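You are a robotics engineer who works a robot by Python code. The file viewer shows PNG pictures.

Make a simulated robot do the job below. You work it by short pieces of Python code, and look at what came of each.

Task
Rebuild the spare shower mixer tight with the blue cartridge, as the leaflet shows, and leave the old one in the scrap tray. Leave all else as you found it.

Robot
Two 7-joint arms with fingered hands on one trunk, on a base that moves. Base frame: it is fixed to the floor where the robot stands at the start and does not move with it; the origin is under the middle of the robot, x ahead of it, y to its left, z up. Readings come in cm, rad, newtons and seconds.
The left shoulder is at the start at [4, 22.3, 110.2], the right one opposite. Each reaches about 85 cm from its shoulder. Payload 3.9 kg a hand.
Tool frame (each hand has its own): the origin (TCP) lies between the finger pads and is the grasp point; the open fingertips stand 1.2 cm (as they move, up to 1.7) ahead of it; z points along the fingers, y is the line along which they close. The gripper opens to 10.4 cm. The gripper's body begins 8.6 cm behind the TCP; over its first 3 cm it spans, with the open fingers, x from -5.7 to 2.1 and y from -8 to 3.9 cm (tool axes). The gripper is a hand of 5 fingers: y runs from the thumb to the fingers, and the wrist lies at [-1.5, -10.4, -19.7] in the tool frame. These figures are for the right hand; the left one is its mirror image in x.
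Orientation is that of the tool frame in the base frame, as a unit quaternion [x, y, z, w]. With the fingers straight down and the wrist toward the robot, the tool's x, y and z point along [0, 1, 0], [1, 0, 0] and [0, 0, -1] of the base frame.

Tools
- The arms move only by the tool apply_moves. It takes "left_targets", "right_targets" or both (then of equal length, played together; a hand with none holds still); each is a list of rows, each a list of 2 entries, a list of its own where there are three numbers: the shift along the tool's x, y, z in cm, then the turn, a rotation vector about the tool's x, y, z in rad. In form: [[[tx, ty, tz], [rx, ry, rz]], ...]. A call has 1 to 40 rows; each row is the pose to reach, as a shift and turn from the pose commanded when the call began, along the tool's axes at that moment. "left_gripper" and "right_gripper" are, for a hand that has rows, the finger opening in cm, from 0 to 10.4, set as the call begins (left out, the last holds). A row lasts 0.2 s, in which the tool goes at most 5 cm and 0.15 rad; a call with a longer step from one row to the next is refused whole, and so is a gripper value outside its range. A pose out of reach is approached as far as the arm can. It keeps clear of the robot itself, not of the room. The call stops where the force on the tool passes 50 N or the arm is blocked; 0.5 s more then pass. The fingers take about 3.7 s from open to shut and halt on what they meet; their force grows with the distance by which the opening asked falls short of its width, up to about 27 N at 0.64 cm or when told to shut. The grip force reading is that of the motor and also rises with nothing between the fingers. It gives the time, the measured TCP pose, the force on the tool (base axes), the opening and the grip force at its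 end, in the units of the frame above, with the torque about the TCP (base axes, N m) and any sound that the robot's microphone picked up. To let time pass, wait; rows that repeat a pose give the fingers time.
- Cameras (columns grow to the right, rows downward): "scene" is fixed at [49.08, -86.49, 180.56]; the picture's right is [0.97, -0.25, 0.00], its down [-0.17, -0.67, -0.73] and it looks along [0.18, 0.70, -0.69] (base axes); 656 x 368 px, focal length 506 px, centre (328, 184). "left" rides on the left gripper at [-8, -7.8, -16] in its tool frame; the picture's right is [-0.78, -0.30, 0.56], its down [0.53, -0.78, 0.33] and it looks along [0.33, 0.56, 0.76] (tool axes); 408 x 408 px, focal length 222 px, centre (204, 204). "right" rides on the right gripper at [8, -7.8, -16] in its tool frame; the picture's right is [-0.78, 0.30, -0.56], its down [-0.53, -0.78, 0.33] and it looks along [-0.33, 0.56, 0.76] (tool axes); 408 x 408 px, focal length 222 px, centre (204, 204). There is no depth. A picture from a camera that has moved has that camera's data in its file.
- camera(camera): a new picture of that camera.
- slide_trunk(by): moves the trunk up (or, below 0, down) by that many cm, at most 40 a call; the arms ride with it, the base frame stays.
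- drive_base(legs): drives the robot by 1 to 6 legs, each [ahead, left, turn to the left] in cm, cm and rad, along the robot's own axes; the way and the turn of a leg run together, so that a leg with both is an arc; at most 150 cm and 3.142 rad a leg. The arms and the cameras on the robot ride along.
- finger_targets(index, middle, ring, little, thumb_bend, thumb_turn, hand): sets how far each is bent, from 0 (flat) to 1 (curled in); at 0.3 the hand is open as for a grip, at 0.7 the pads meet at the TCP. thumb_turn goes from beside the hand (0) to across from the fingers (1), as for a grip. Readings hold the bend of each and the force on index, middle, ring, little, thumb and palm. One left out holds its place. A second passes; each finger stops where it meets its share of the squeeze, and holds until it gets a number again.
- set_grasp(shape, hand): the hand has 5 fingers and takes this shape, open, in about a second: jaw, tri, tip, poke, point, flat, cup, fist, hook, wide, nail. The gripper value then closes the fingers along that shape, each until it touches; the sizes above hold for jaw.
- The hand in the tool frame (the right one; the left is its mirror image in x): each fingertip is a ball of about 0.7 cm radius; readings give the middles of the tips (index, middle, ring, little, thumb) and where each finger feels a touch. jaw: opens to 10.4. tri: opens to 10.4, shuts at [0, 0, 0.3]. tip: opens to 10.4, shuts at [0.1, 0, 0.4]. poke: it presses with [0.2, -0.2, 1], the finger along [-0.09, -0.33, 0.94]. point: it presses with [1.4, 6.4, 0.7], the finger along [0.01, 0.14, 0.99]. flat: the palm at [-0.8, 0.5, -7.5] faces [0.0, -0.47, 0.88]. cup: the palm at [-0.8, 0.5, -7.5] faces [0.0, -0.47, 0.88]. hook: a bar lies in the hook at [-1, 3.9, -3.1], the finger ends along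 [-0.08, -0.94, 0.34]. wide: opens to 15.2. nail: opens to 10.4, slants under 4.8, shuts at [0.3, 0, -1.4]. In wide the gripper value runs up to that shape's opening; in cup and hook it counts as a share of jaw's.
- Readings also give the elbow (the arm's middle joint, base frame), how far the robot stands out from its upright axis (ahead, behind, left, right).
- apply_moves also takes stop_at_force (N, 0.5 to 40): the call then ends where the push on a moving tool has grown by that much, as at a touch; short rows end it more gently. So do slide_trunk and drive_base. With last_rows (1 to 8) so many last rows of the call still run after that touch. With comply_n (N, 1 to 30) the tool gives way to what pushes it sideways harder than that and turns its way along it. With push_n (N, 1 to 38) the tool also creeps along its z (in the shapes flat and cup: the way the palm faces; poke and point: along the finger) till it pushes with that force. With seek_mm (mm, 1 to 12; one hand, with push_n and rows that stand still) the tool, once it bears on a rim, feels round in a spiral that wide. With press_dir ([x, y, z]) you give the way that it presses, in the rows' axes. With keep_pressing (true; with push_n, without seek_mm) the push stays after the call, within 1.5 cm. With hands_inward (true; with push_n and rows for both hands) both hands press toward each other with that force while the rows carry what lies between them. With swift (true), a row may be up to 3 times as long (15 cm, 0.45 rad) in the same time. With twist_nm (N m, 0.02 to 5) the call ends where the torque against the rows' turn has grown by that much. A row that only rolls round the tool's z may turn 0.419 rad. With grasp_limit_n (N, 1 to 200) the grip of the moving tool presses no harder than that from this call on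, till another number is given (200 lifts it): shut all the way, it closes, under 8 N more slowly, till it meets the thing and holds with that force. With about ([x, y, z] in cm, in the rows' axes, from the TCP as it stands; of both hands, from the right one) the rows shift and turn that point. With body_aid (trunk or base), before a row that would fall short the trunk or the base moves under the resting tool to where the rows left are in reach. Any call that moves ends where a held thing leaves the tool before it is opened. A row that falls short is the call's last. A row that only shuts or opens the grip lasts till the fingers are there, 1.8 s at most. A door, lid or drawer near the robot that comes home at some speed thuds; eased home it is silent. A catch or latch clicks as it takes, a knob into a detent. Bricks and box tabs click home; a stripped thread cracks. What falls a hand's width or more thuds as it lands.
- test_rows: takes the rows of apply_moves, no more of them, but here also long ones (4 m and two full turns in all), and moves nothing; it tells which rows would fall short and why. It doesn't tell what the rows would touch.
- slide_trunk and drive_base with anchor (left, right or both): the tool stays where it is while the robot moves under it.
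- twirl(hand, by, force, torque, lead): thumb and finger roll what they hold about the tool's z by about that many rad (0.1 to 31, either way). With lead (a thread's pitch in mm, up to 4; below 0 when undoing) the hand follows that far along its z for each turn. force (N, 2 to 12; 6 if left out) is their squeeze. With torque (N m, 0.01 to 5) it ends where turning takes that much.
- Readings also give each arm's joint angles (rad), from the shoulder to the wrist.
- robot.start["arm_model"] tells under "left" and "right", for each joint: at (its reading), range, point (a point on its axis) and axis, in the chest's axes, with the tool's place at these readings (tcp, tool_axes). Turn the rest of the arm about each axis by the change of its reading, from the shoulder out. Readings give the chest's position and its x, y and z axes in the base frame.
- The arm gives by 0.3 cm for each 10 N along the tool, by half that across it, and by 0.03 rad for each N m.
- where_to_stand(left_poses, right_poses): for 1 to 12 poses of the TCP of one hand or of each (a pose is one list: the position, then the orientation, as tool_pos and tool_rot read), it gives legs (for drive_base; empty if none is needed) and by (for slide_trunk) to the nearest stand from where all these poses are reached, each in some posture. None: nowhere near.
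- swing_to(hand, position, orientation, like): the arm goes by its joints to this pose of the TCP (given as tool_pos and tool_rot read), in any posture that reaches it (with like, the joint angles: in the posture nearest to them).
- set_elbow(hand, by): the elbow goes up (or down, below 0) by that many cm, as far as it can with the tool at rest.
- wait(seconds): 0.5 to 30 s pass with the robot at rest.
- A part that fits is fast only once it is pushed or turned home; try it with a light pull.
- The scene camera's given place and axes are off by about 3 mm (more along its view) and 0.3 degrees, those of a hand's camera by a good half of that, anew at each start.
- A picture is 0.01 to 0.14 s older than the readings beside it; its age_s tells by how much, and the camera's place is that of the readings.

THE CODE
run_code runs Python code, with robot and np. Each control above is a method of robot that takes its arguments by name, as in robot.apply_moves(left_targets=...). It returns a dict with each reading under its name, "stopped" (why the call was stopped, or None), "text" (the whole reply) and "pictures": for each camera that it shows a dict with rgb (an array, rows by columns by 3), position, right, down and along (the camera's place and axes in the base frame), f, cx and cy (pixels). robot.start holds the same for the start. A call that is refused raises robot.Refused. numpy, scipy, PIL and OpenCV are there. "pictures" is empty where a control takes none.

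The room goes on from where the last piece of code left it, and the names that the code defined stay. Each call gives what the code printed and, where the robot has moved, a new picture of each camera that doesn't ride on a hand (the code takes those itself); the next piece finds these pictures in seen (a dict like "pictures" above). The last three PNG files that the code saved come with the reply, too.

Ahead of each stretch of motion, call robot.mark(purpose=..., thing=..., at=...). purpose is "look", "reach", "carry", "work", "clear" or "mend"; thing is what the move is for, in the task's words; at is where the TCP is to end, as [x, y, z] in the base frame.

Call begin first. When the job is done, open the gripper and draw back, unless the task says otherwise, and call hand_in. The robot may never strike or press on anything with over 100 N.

Request:
begin()

```text
The code runs in /workdir/runs/start0.
t: 0.0
left_tool_pos: [51.92, 14.76, 114.77]
left_tool_rot: [0.707, 0.708, -0.001, -0.001]
left_wrist_force: [-0.8, -0.6, 0.8]
left_torque: [-0.01, -0.02, -0.01]
left_width: 10.34
left_grip_force: 0.0
left_shape: jaw
left_bend: [0.3, 0.3, 0.3, 0.3, 0.3, 0.97]
left_finger forces: [0.1, 0.1, 0.1, 0.0, 0.0, 0.1]
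left_fingertips: [[-0.58, 5.82, 0.26], [1.14, 5.91, 0.42], [2.78, 5.97, -0.02], [4.24, 5.72, -1.84], [0.03, -5.89, 0.16]]
left_joint angles: [1.93, 0.604, -1.112, 1.682, -1.873, 1.822, -2.176]
left_elbow: [30.94, 39.46, 118.06]
right_tool_pos: [44.13, -24.3, 114.03]
right_tool_rot: [0.707, 0.707, 0.0, -0.001]
right_wrist_force: [0.6, 0.2, -0.3]
right_torque: [-0.05, 0.04, -0.03]
right_width: 10.35
right_grip_force: 0.1
right_shape: jaw
right_bend: [0.3, 0.3, 0.3, 0.3, 0.3, 0.97]
right_finger forces: [0.0, 0.0, 0.0, 0.0, 0.1, 0.1]
right_fingertips: [[0.64, 5.79, 0.29], [-1.12, 5.96, 0.35], [-2.79, 5.87, 0.04], [-4.34, 5.77, -1.96], [0.0, -5.92, 0.19]]
right_joint angles: [1.731, 0.862, -0.766, 1.977, -1.806, 2.007, -2.232]
right_elbow: [26.31, -46.34, 112.65]
trunk travel left (down, up): [-22.2, 17.0]
robot x, y, heading: [-0.07, 0.04, -0.002]
stands out: [59.6, 40.6, 47.1, 54.3]
chest position: [0.14, -0.06, 110.63]
chest axes: [[0.9944, 0.0001, -0.1059], [0.0, 1.0, 0.0005], [0.1059, -0.0005, 0.9944]]
at 0 s; pictures: scene
```

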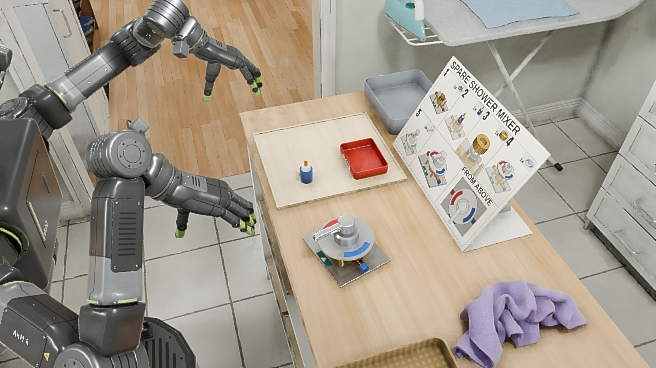

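```python
from PIL import Image
import cv2
def save(p,name,scale=1,box=None):
    im=Image.fromarray(np.asarray(p['rgb']).astype('uint8'))
    if box: im=im.crop(box)
    im=im.resize((int(im.width*scale),int(im.height*scale)),Image.LANCZOS)
    im.save(name)
def cam(n):
    r=robot.camera(camera=n)
    return r['pictures'][n]
S=cam('scene');L=cam('left');R=cam('right')
save(S,'s.png',5,(380,45,560,260))
save(L,'l.png',2.5);save(R,'r.png',2.5)
for p in (S,L,R): print({k:v for k,v in p.items() if k!='rgb'})
print(robot.start.keys())
print(robot.start['arm_model'])
```

```text
{'position': array([ 49.08, -86.49, 180.56]), 'right': array([ 0.9676, -0.2524,  0.    ]), 'down': array([-0.1737, -0.666 , -0.7254]), 'along': array([ 0.1831,  0.7019, -0.6883]), 'f': 505.5, 'cx': 328.0, 'cy': 184.0, 'age_s': 0.028}
{'position': array([ 44.34,   6.68, 130.69]), 'right': array([-0.2966, -0.7761, -0.5565]), 'down': array([-0.7767,  0.5351, -0.3322]), 'along': array([ 0.5556,  0.3337, -0.7616]), 'f': 222.3, 'cx': 204.0, 'cy': 204.0, 'age_s': 0.02}
{'position': array([ 36.53, -16.31, 130.02]), 'right': array([ 0.2965, -0.7761,  0.5565]), 'down': array([-0.7773, -0.5347, -0.3316]), 'along': array([ 0.5549, -0.3342, -0.7618]), 'f': 222.3, 'cx': 204.0, 'cy': 204.0, 'age_s': 0.021}
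dict_keys(['stopped', 'text', 't', 'left_tool_pos', 'left_tool_rot', 'left_wrist_force', 'left_torque', 'left_width', 'left_grip_force', 'left_shape', 'left_bend', 'left_finger forces', 'left_fingertips', 'left_joint angles', 'left_elbow', 'right_tool_pos', 'right_tool_rot', 'right_wrist_force', 'right_torque', 'right_width', 'right_grip_force', 'right_shape', 'right_bend', 'right_finger forces', 'right_fingertips', 'right_joint angles', 'right_elbow', 'trunk travel left (down, up)', 'robot x, y, heading', 'stands out', 'chest position', 'chest axes', 'pictures', 'arm_model'])
{'left': {'at': [1.92981, 0.60441, -1.11247, 1.6825, -1.87291, 1.82143, -2.1759], 'range': [[-1.15192, 2.96706], [-0.40143, 2.56563], [-2.56563, 2.56563], [0.03491, 2.51327], [-2.86234, 2.86234], [-2.00713, 2.00713], [-3.00197, 3.00197]], 'point': [[3.81, 15.4, 0.04], [3.81, 22.36, 0.04], [11.38, 27.94, 2.89], [29.67, 39.5, 10.73], [33.53, 32.76, 16.84], [38.31, 16.38, 28.32], [42.07, 16.38, 24.3]], 'axis': [[0.0, -1.0, 0.0005], [-0.3529, 0.0004, 0.9357], [-0.7699, -0.5684, -0.2901], [0.5517, -0.3645, -0.7502], [-0.2328, 0.7964, -0.5582], [0.6004, 0.5692, 0.5618], [-0.6834, 0.0004, 0.73]], 'slides': [False, False, False, False, False, False, False], 'tcp': [50.8, 14.87, 9.82], 'tool_axes': [[0.0, 1.0, -0.0005], [0.9943, 0.0, 0.1065], [0.1065, -0.0005, -0.9943]]}, 'right': {'at': [1.73049, 0.86289, -0.7669, 1.97798, -1.80711, 2.00765, -2.23228], 'range': [[-1.15192, 2.96706], [-0.40143, 2.56563], [-2.56563, 2.56563], [0.03491, 2.51327], [-2.86234, 2.86234], [-2.00713, 2.00713], [-3.00197, 3.00197]], 'point': [[3.81, -15.3, 0.06], [3.81, -22.25, 0.06], [10.12, -29.72, 1.09], [25.64, -46.24, 5.09], [28.28, -40.35, 12.57], [30.69, -25.64, 26.74], [34.45, -25.64, 22.72]], 'axis': [[0.0, -1.0, 0.0005], [0.1608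, -0.0005, -0.987], [0.6418, -0.7597, 0.1049], [-0.6515, -0.468, 0.5971], [0.1173, 0.7155, 0.6887], [-0.5762, 0.6139, -0.5396], [0.6833, -0.0004, -0.7301]], 'slides': [False, False, False, False, False, False, False], 'tcp': [43.17, -24.15, 8.23], 'tool_axes': [[-0.0001, 1.0, -0.0007], [0.9943, 0.0001, 0.1063], [0.1063, -0.0006, -0.9943]]}}
at 0 s; pictures: s.png, l.png, r.png
```

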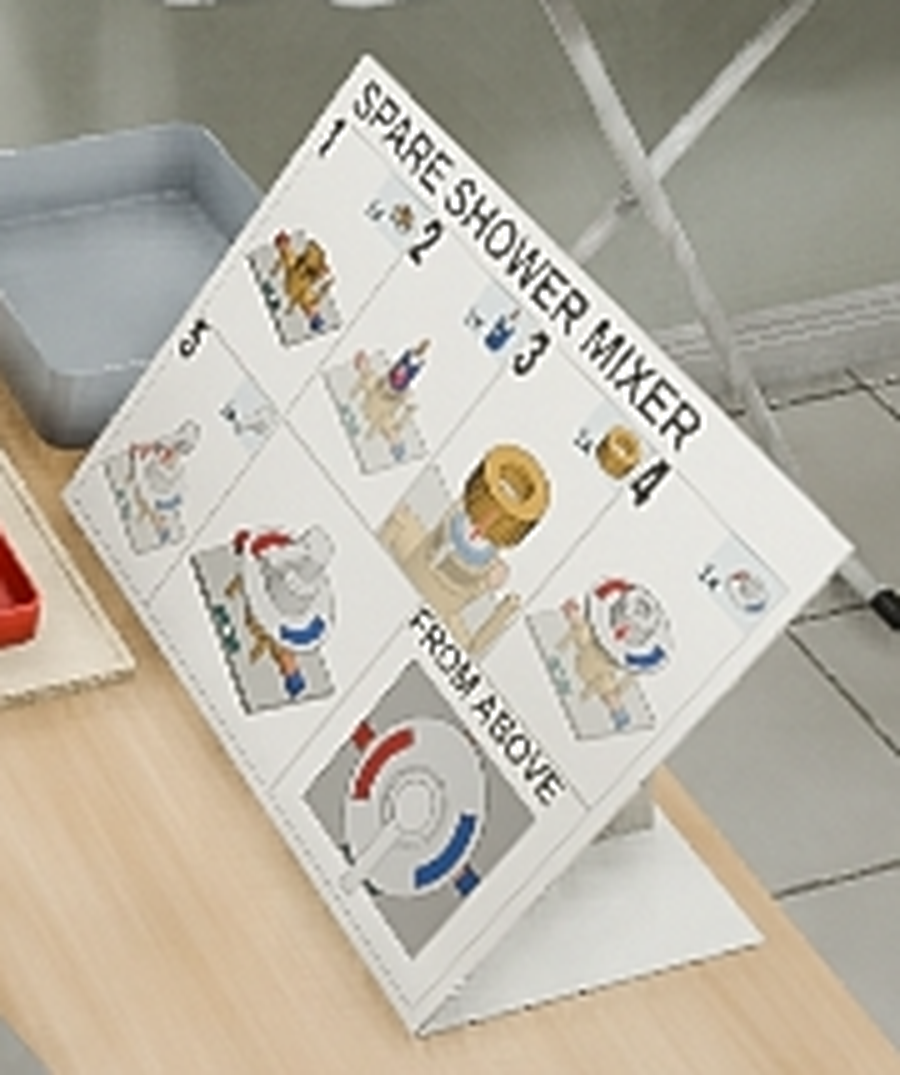

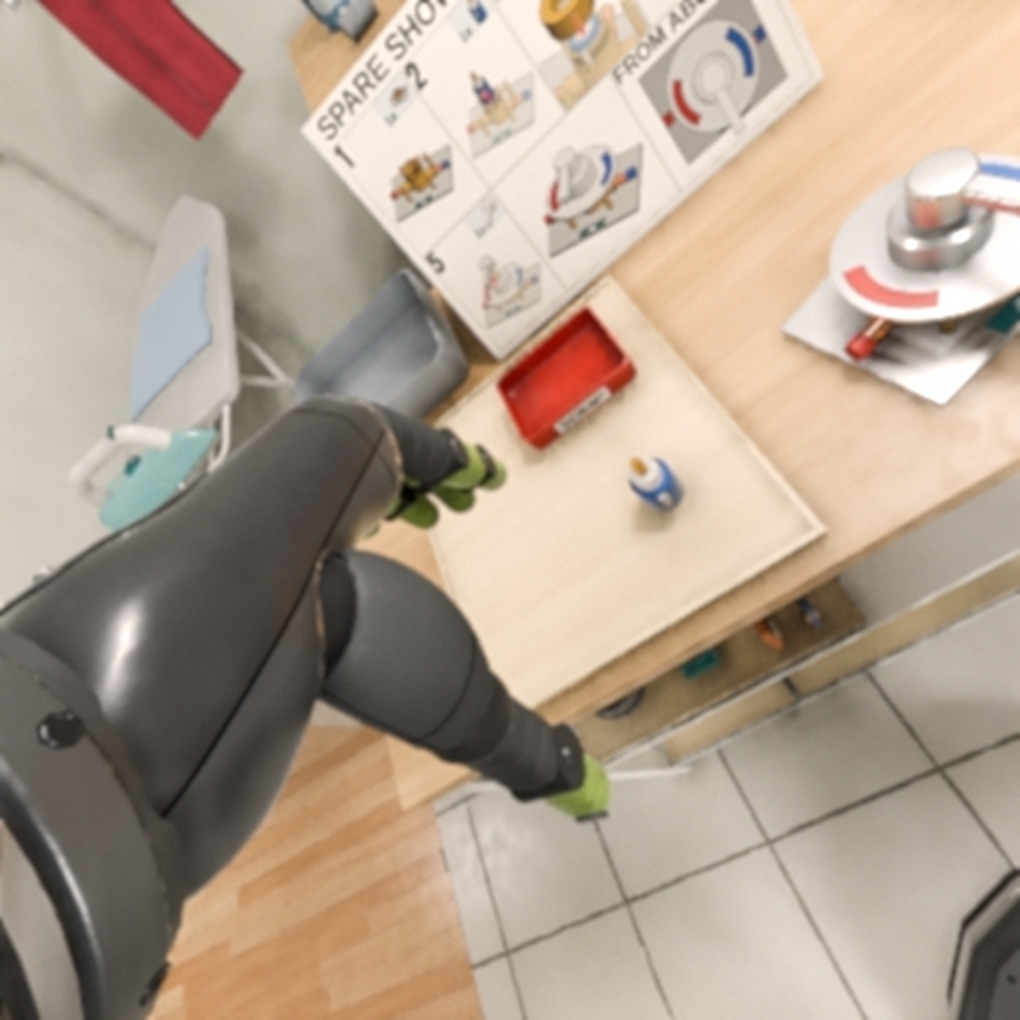

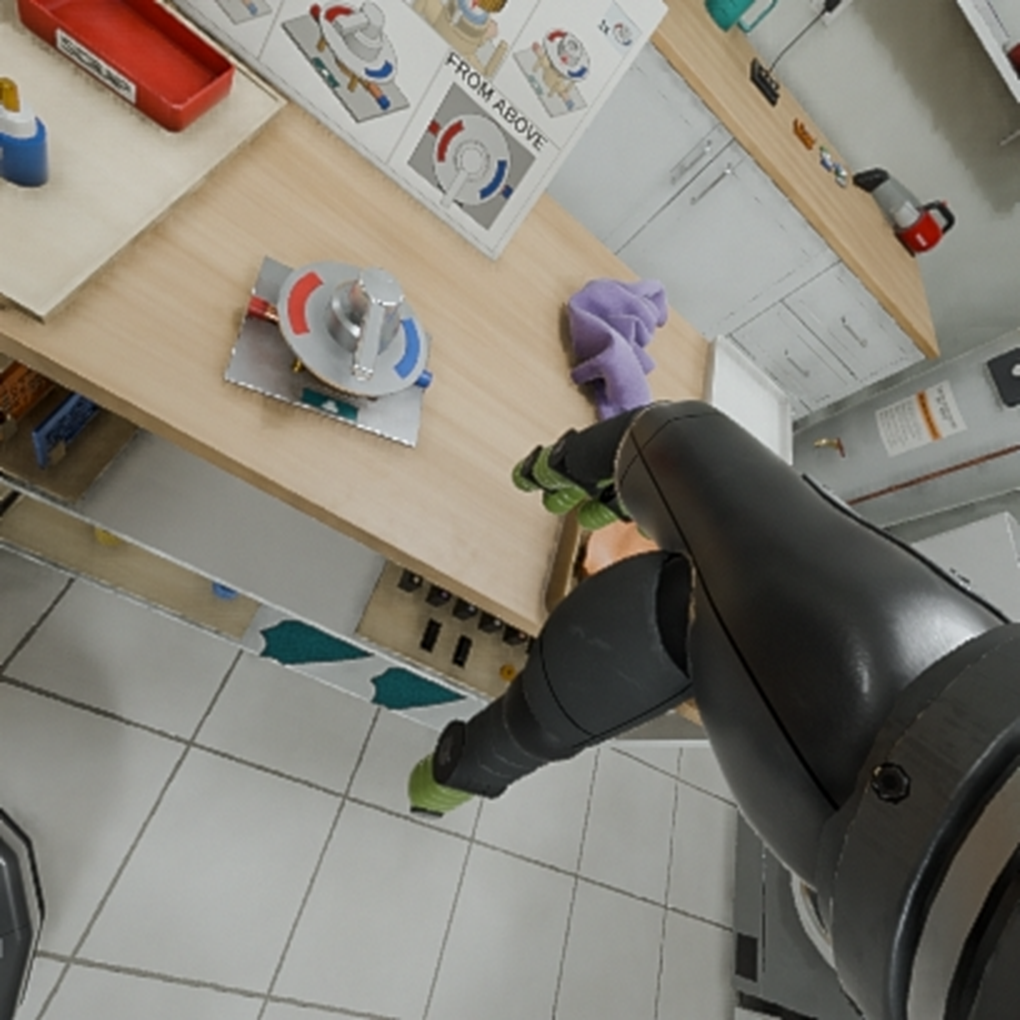

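```python
def camavg(n,k=8):
    ps=[cam(n) for _ in range(k)]
    p=dict(ps[0]); p['rgb']=np.mean([np.asarray(q['rgb'],float) for q in ps],0); 
    return p
S=camavg('scene');L=camavg('left');R=camavg('right')
S0,L0,R0=S,L,R
save(S,'s.png',8,(285,130,405,295))
save(L,'l.png',6,(115,0,335,150));save(R,'r.png',10,(80,90,185,190))
```

```text
at 0 s; pictures: s.png, l.png, r.png
```

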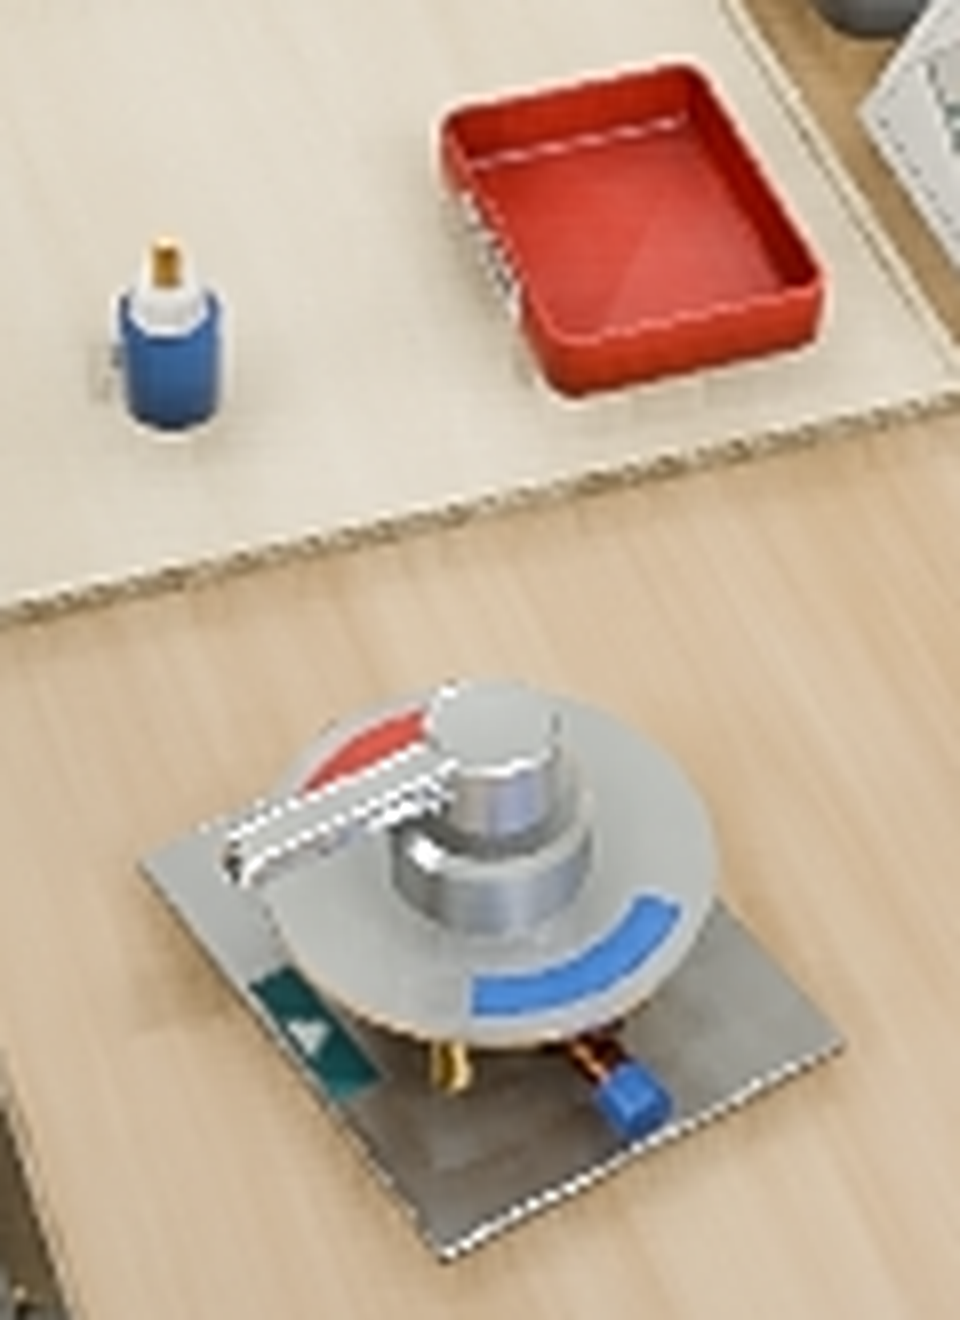

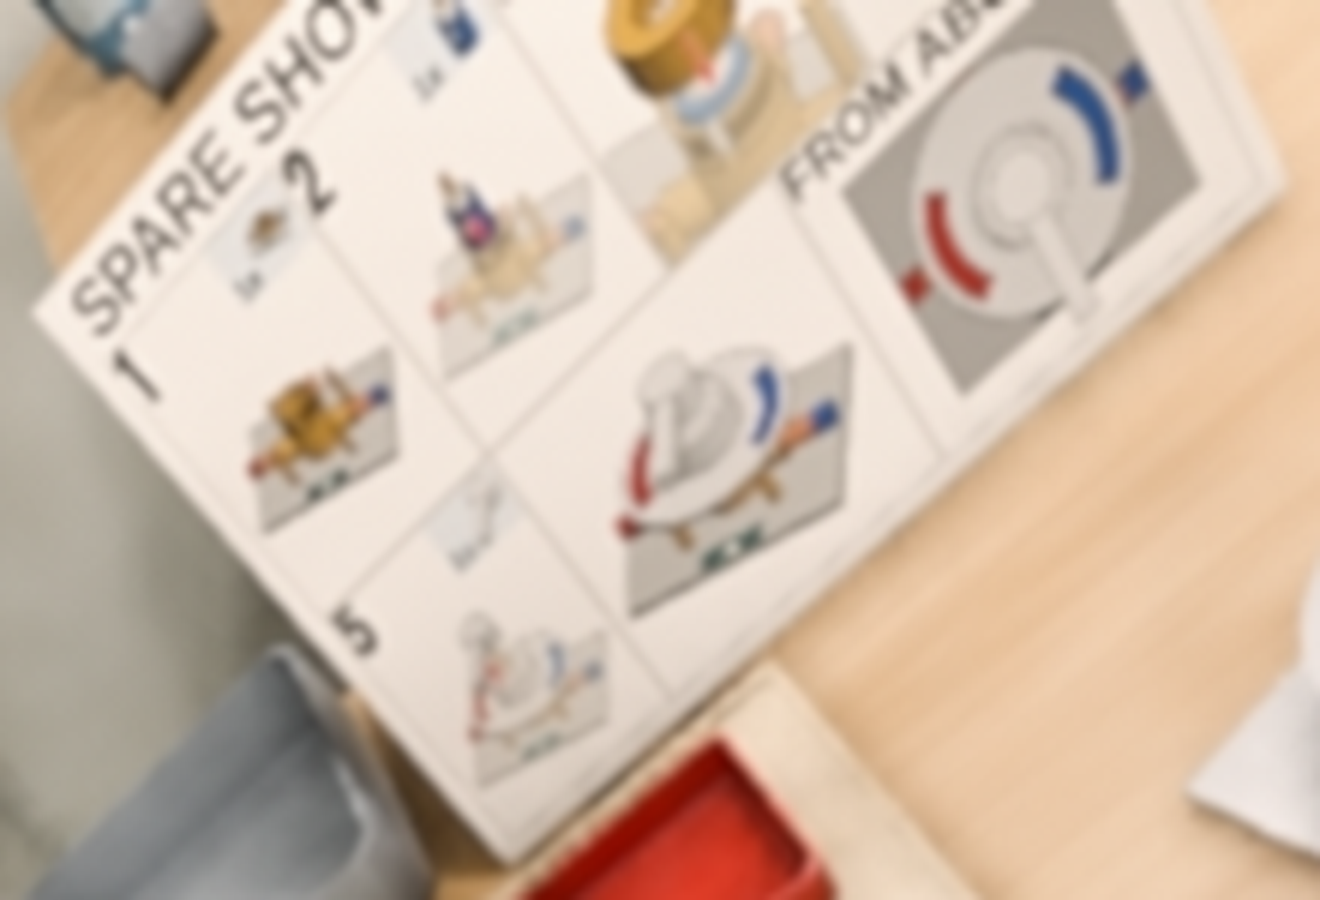

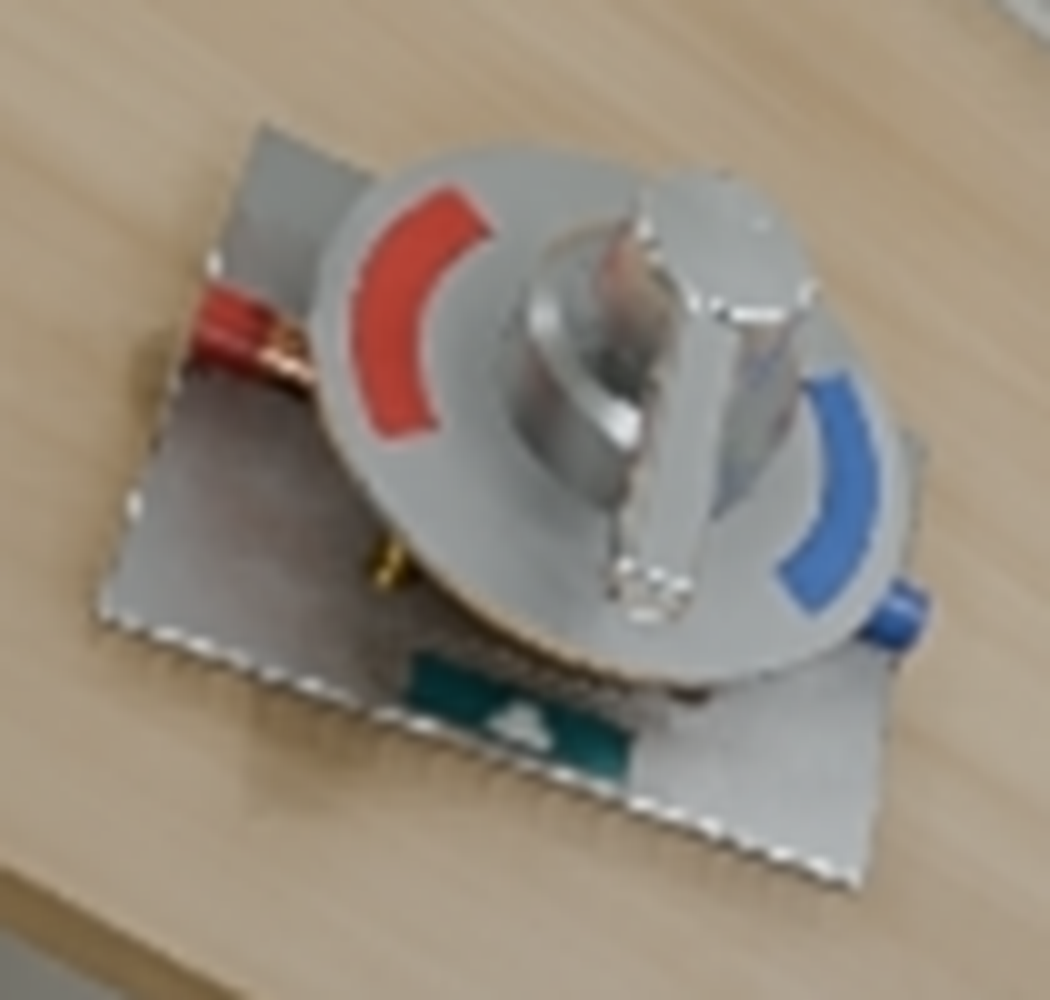

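```python
from scipy.spatial.transform import Rotation as Rot
np.set_printoptions(precision=3,suppress=True)
def ray(p,u,v):
    d=np.array(p['along'])+(u-p['cx'])/p['f']*np.array(p['right'])+(v-p['cy'])/p['f']*np.array(p['down'])
    return np.array(p['position'],float),d/np.linalg.norm(d)
def tri(*obs):
    A=np.zeros((3,3));b=np.zeros(3);rs=[]
    for p,u,v in obs:
        o,d=ray(p,u,v);M=np.eye(3)-np.outer(d,d);A+=M;b+=M@o;rs.append((o,M))
    x=np.linalg.solve(A,b)
    return x,[round(float(np.linalg.norm(M@(x-o))),2) for o,M in rs]
def onz(p,u,v,z):
    o,d=ray(p,u,v);return o+d*(z-o[2])/d[2]
def proj(p,X):
    d=np.asarray(X,float)-np.array(p['position']);z=d@np.array(p['along'])
    return np.stack([p['cx']+p['f']*(d@np.array(p['right']))/z,p['cy']+p['f']*(d@np.array(p['down']))/z],-1)
s8=lambda x,y:(S0,285+x/8,130+y/8)
r10=lambda x,y:(R0,80+x/10,90+y/10)
l25=lambda x,y:(L0,x/2.5,y/2.5)
r25=lambda x,y:(R0,x/2.5,y/2.5)
print('base near-left',tri(s8(138,865),r10(98,612),l25(941,402)))
print('base near-right',tri(s8(443,1255),r10(862,885)))
print('base far-right',tri(s8(845,1043),r10(925,438)))
print('base far-left',tri(r10(265,125),l25(784,329)))
print('handle top',tri(s8(492,725),r10(727,243),l25(941,174)))
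print('lever tip',tri(s8(235,855),r10(650,595)))
print('cart top',tri(s8(166,245),l25(636,463),r25(6,81)))
print('mat corner near-right',tri((S0,277,208),l25(826,530),r25(43,318)))
print('mat corner far-right',tri((S0,406.5,178.5),l25(609,275),r25(288,101)))
print('leaflet bl',tri((S0,380+62/5,45+497/5),l25(499,359)))
print('leaflet br',tri((S0,380+418/5,45+1035/5),l25(823,76),r25(495,260)))
print('leaflet tl',tri((S0,380+366/5,45+54/5),l25(301,130)))
print('leaflet tr',tri((S0,380+853/5,45+548/5),r25(668,7)))
save(L,'l.png',16,(235,170,290,215));save(R,'r.png',16,(0,20,50,85));save(L,'l2.png',10,(305,50,408,170))
```

```text
base near-left (array([62.986, -7.751, 86.678]), [0.23, 0.16, 0.1])
base near-right (array([ 68.183, -23.705,  86.658]), [0.18, 0.18])
base far-right (array([ 81.542, -19.496,  86.546]), [0.18, 0.18])
base far-left (array([75.4  , -3.79 , 87.312]), [0.08, 0.08])
handle top (array([ 72.085, -13.644,  96.509]), [0.37, 0.08, 0.31])
lever tip (array([ 64.227, -16.05 ,  96.005]), [0.28, 0.28])
cart top (array([68.404, 11.694, 93.827]), [0.38, 0.31, 0.12])
mat corner near-right (array([58.806,  3.174, 87.141]), [0.31, 0.12, 0.2])
mat corner far-right (array([94.709,  4.958, 87.367]), [0.3, 0.28, 0.04])
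leaflet bl (array([96.385, 20.496, 86.604]), [0.34, 0.34])
leaflet br (array([ 98.891, -21.506,  86.408]), [0.39, 0.42, 0.14])
leaflet tl (array([111.427,  21.382, 112.822]), [0.37, 0.37])
leaflet tr (array([114.18 , -20.354, 112.548]), [0.09, 0.09])
at 0 s; pictures: l.png, r.png, l2.png
```

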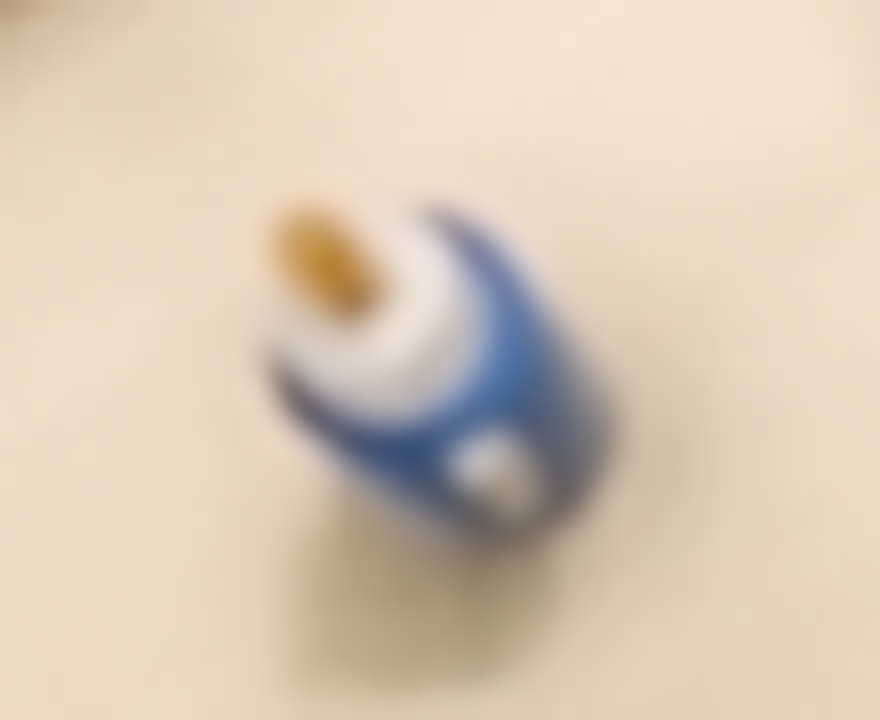

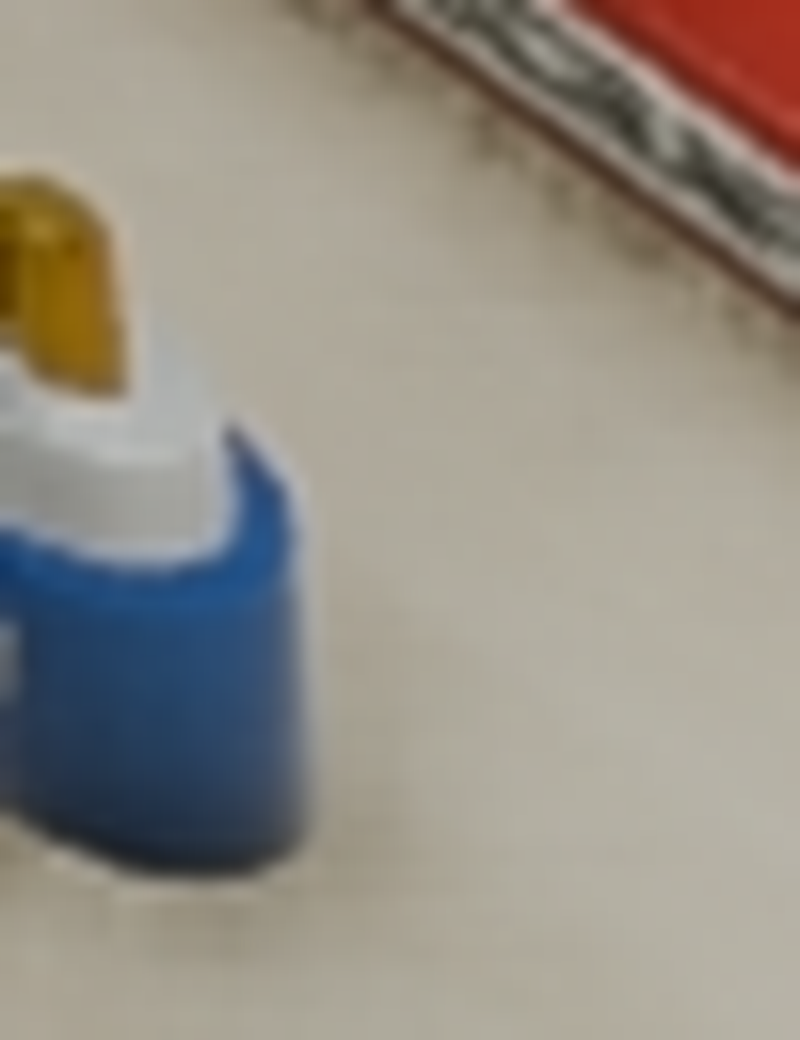

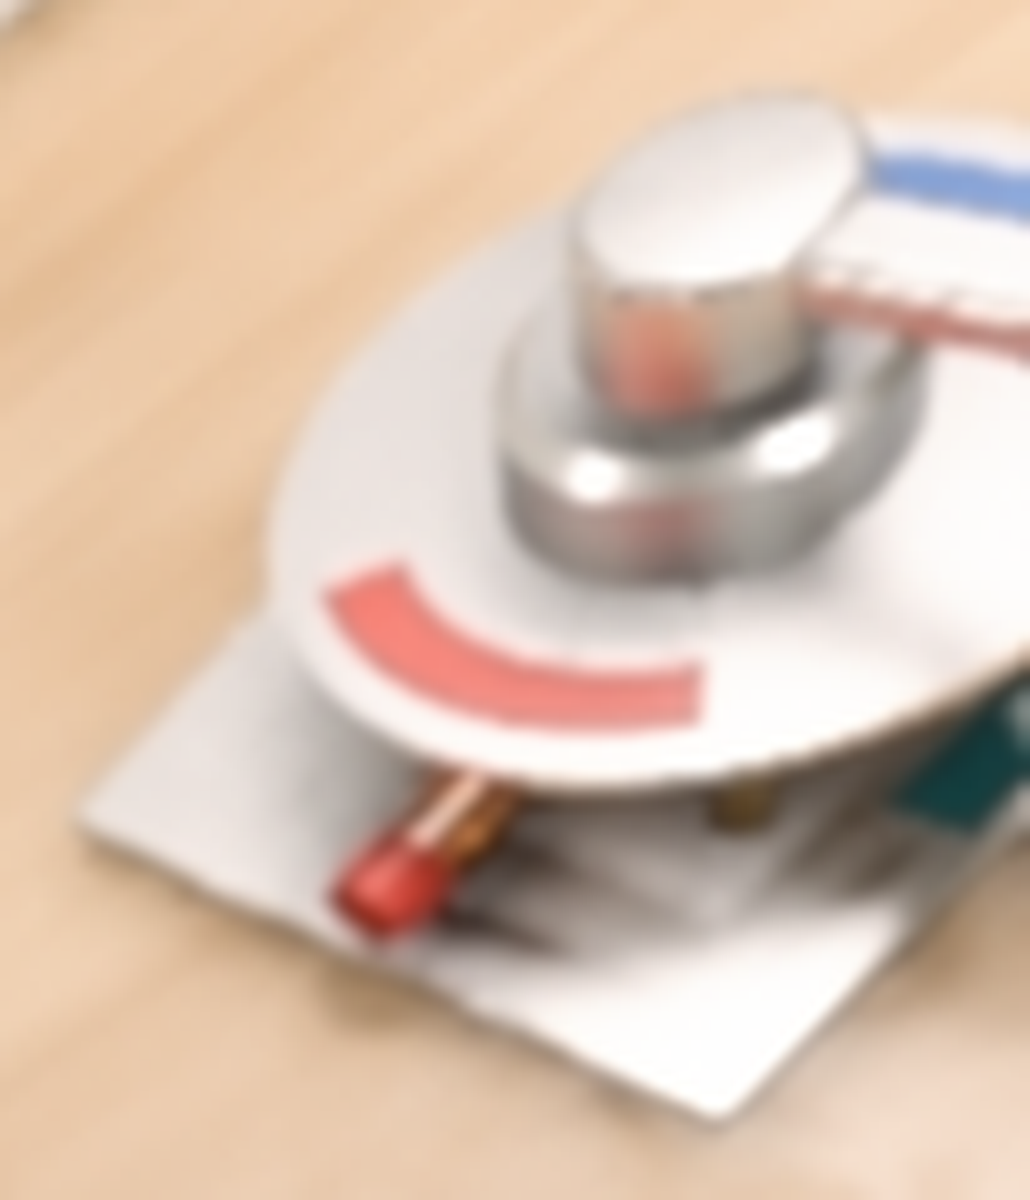

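```python
def rect(p,O,ex,ey,w,h,s):
    xs,ys=np.meshgrid((np.arange(int(w*s))+.5)/s,(np.arange(int(h*s))+.5)/s)
    X=np.array(O)+xs[...,None]*np.array(ex)+ys[...,None]*np.array(ey)
    uv=proj(p,X).astype('float32')-0.5
    return np.clip(cv2.remap(np.asarray(p['rgb'],'float32'),uv[...,0],uv[...,1],cv2.INTER_CUBIC),0,255).astype('uint8')
tl=np.array([111.427,21.382,112.822]);tr=np.array([114.18,-20.354,112.548]);bl=np.array([96.385,20.496,86.604])
ex=(tr-tl)/np.linalg.norm(tr-tl);ey=(bl-tl)/np.linalg.norm(bl-tl)
for p,n in((S0,'a'),(L0,'b'),(R0,'c')):
    Image.fromarray(rect(p,tl-ex-ey,ex,ey,44,32.5,28)).save(n+'.png')
```

```text
at 0 s; pictures: a.png, b.png, c.png
```

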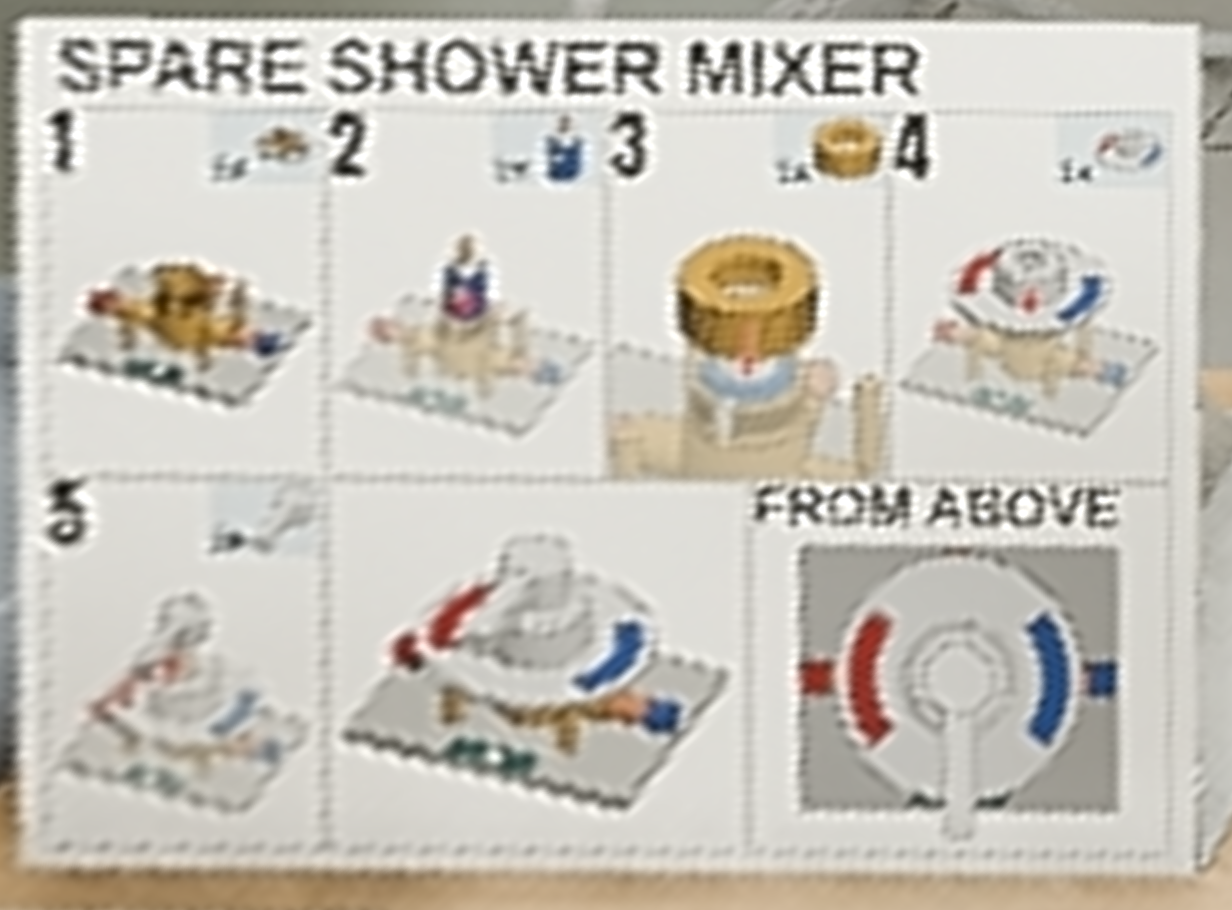

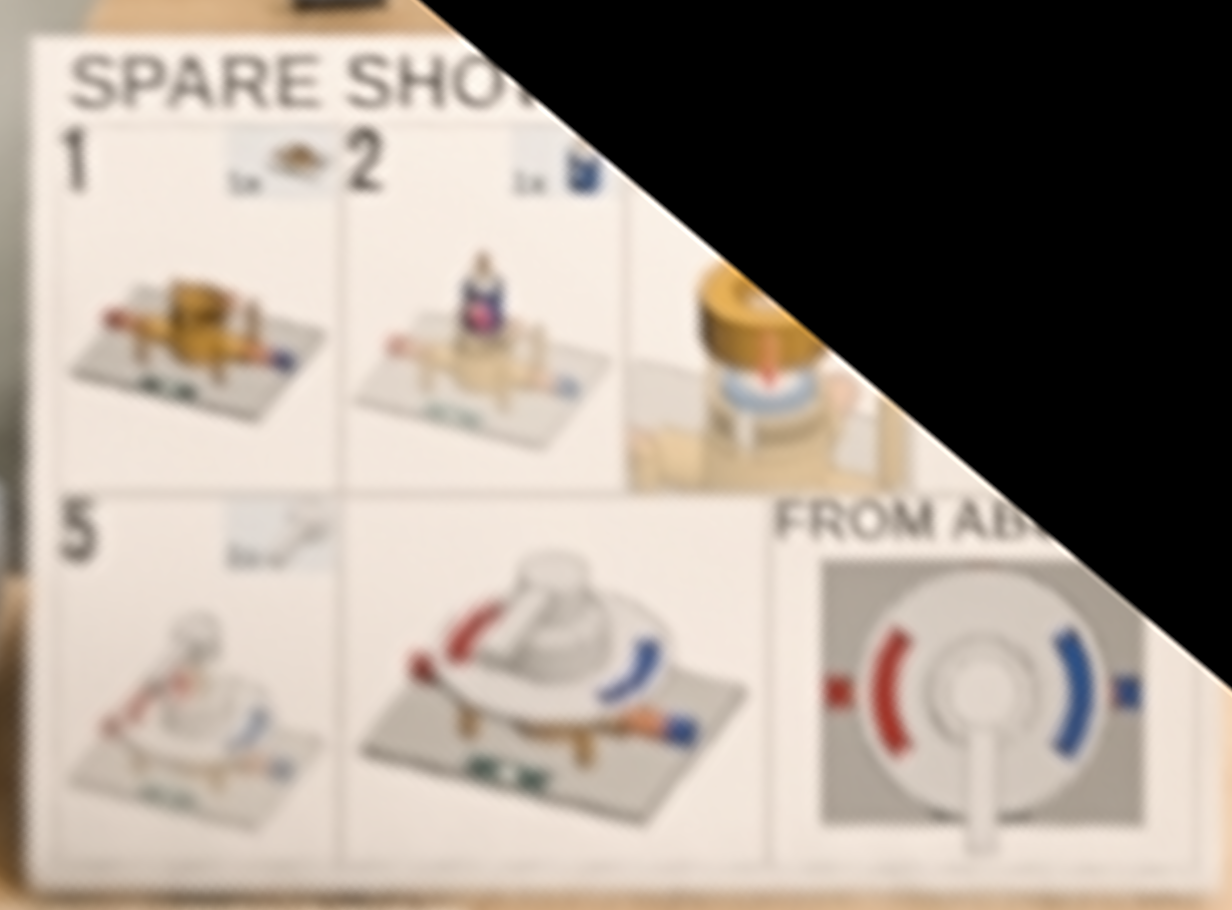

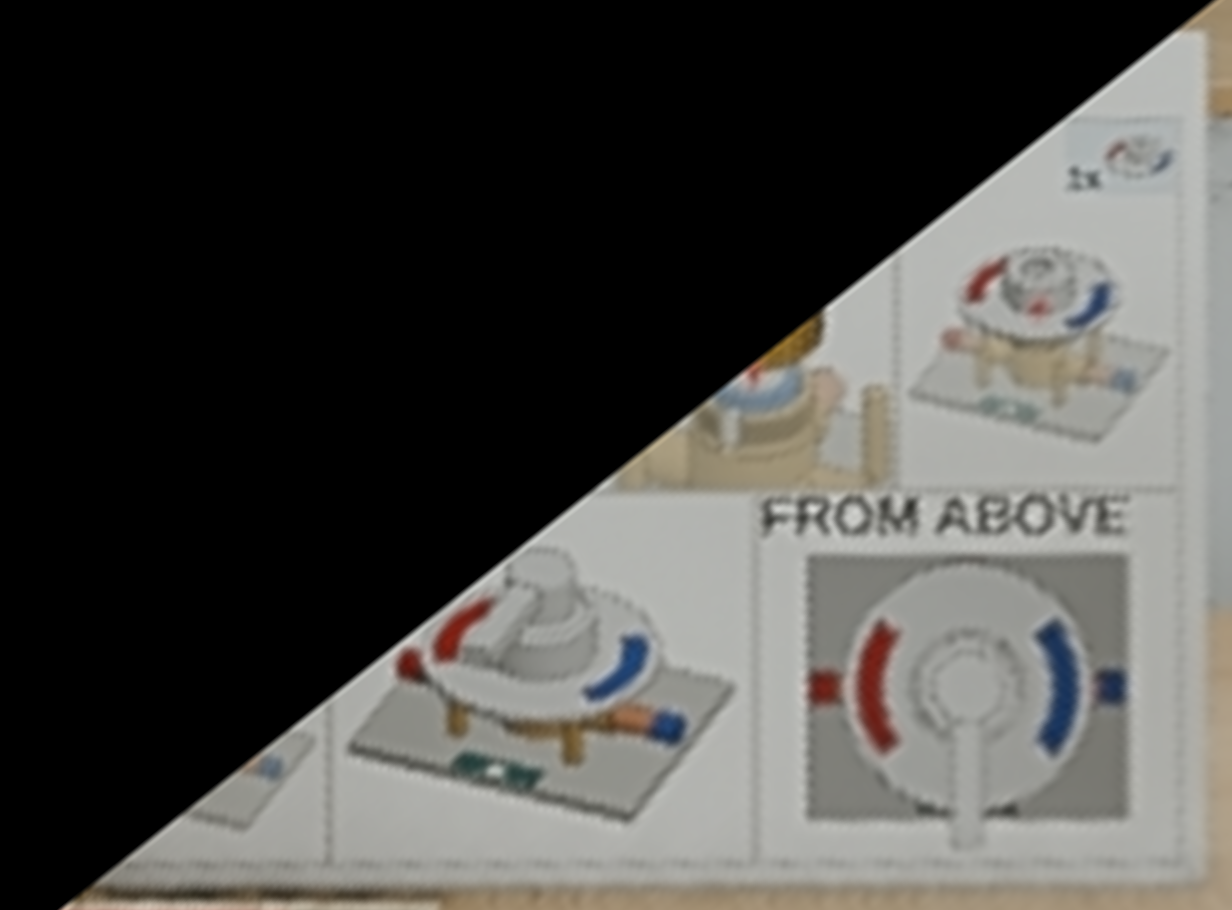

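```python
from scipy.optimize import least_squares
from PIL import ImageDraw
def circ(c,r,n=72):
    a=np.linspace(0,2*np.pi,n+1);return np.array(c)+r*np.stack([np.cos(a),np.sin(a),0*a],-1)
def overlay(p,name,box,scale,curves=(),pts=()):
    im=Image.fromarray(np.clip(np.asarray(p['rgb']),0,255).astype('uint8')).crop(box)
    im=im.resize((int(im.width*scale),int(im.height*scale)),Image.BICUBIC);d=ImageDraw.Draw(im)
    cols=['lime','magenta','cyan','yellow','red','blue']
    for i,c in enumerate(curves):
        uv=(proj(p,c)-np.array(box[:2]))*scale
        d.line([tuple(x) for x in uv],fill=cols[i%6],width=1)
    for i,q in enumerate(pts):
        u,v=(proj(p,q)-np.array(box[:2]))*scale
        d.line([u-6,v,u+6,v],fill=cols[i%6]);d.line([u,v-6,u,v+6],fill=cols[i%6])
    im.save(name)
l10=lambda x,y:(L0,305+x/10,50+y/10)
# corners of the colour arcs
print('red far outer',tri(r10(455,185),l10(322,597)))
print('red far inner',tri(r10(495,233),l10(403,560)))
print('red near outer',tri(r10(383,440),l10(700,720)))
print('red near inner',tri(r10(440,428),l10(706,660)))
print('blue far outer',tri(r10(845,370),s8(684,908)))
print('blue near outer',tri(r10(812,613),s8(472,1018)))
print('blue near inner',tri(r10(777,572),s8(472,978)))
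A=np.array([72.15,-13.65])
cs=[circ([*A,91.6],6.5),circ([*A,91.6],2.85),circ([*A,93.6],2.85),circ([*A,96.5],1.85),circ([*A,94.0],1.85)]
overlay(R0,'a.png',(80,90,185,190),10,cs);overlay(L0,'b.png',(305,50,408,170),8,cs);overlay(S0,'c.png',(295,205,395,295),10,cs)
```

```text
red far outer (array([73.767, -8.218, 91.147]), [0.09, 0.09])
red far inner (array([73.266, -9.437, 91.284]), [0.06, 0.06])
red near outer (array([ 67.061, -10.371,  91.186]), [0.01, 0.01])
red near inner (array([ 67.918, -11.047,  91.397]), [0.06, 0.06])
blue far outer (array([ 77.25 , -16.808,  90.841]), [0.16, 0.16])
blue near outer (array([ 70.296, -19.135,  91.004]), [0.08, 0.08])
blue near inner (array([ 70.579, -17.991,  91.198]), [0.16, 0.16])
at 0 s; pictures: a.png, b.png, c.png
```

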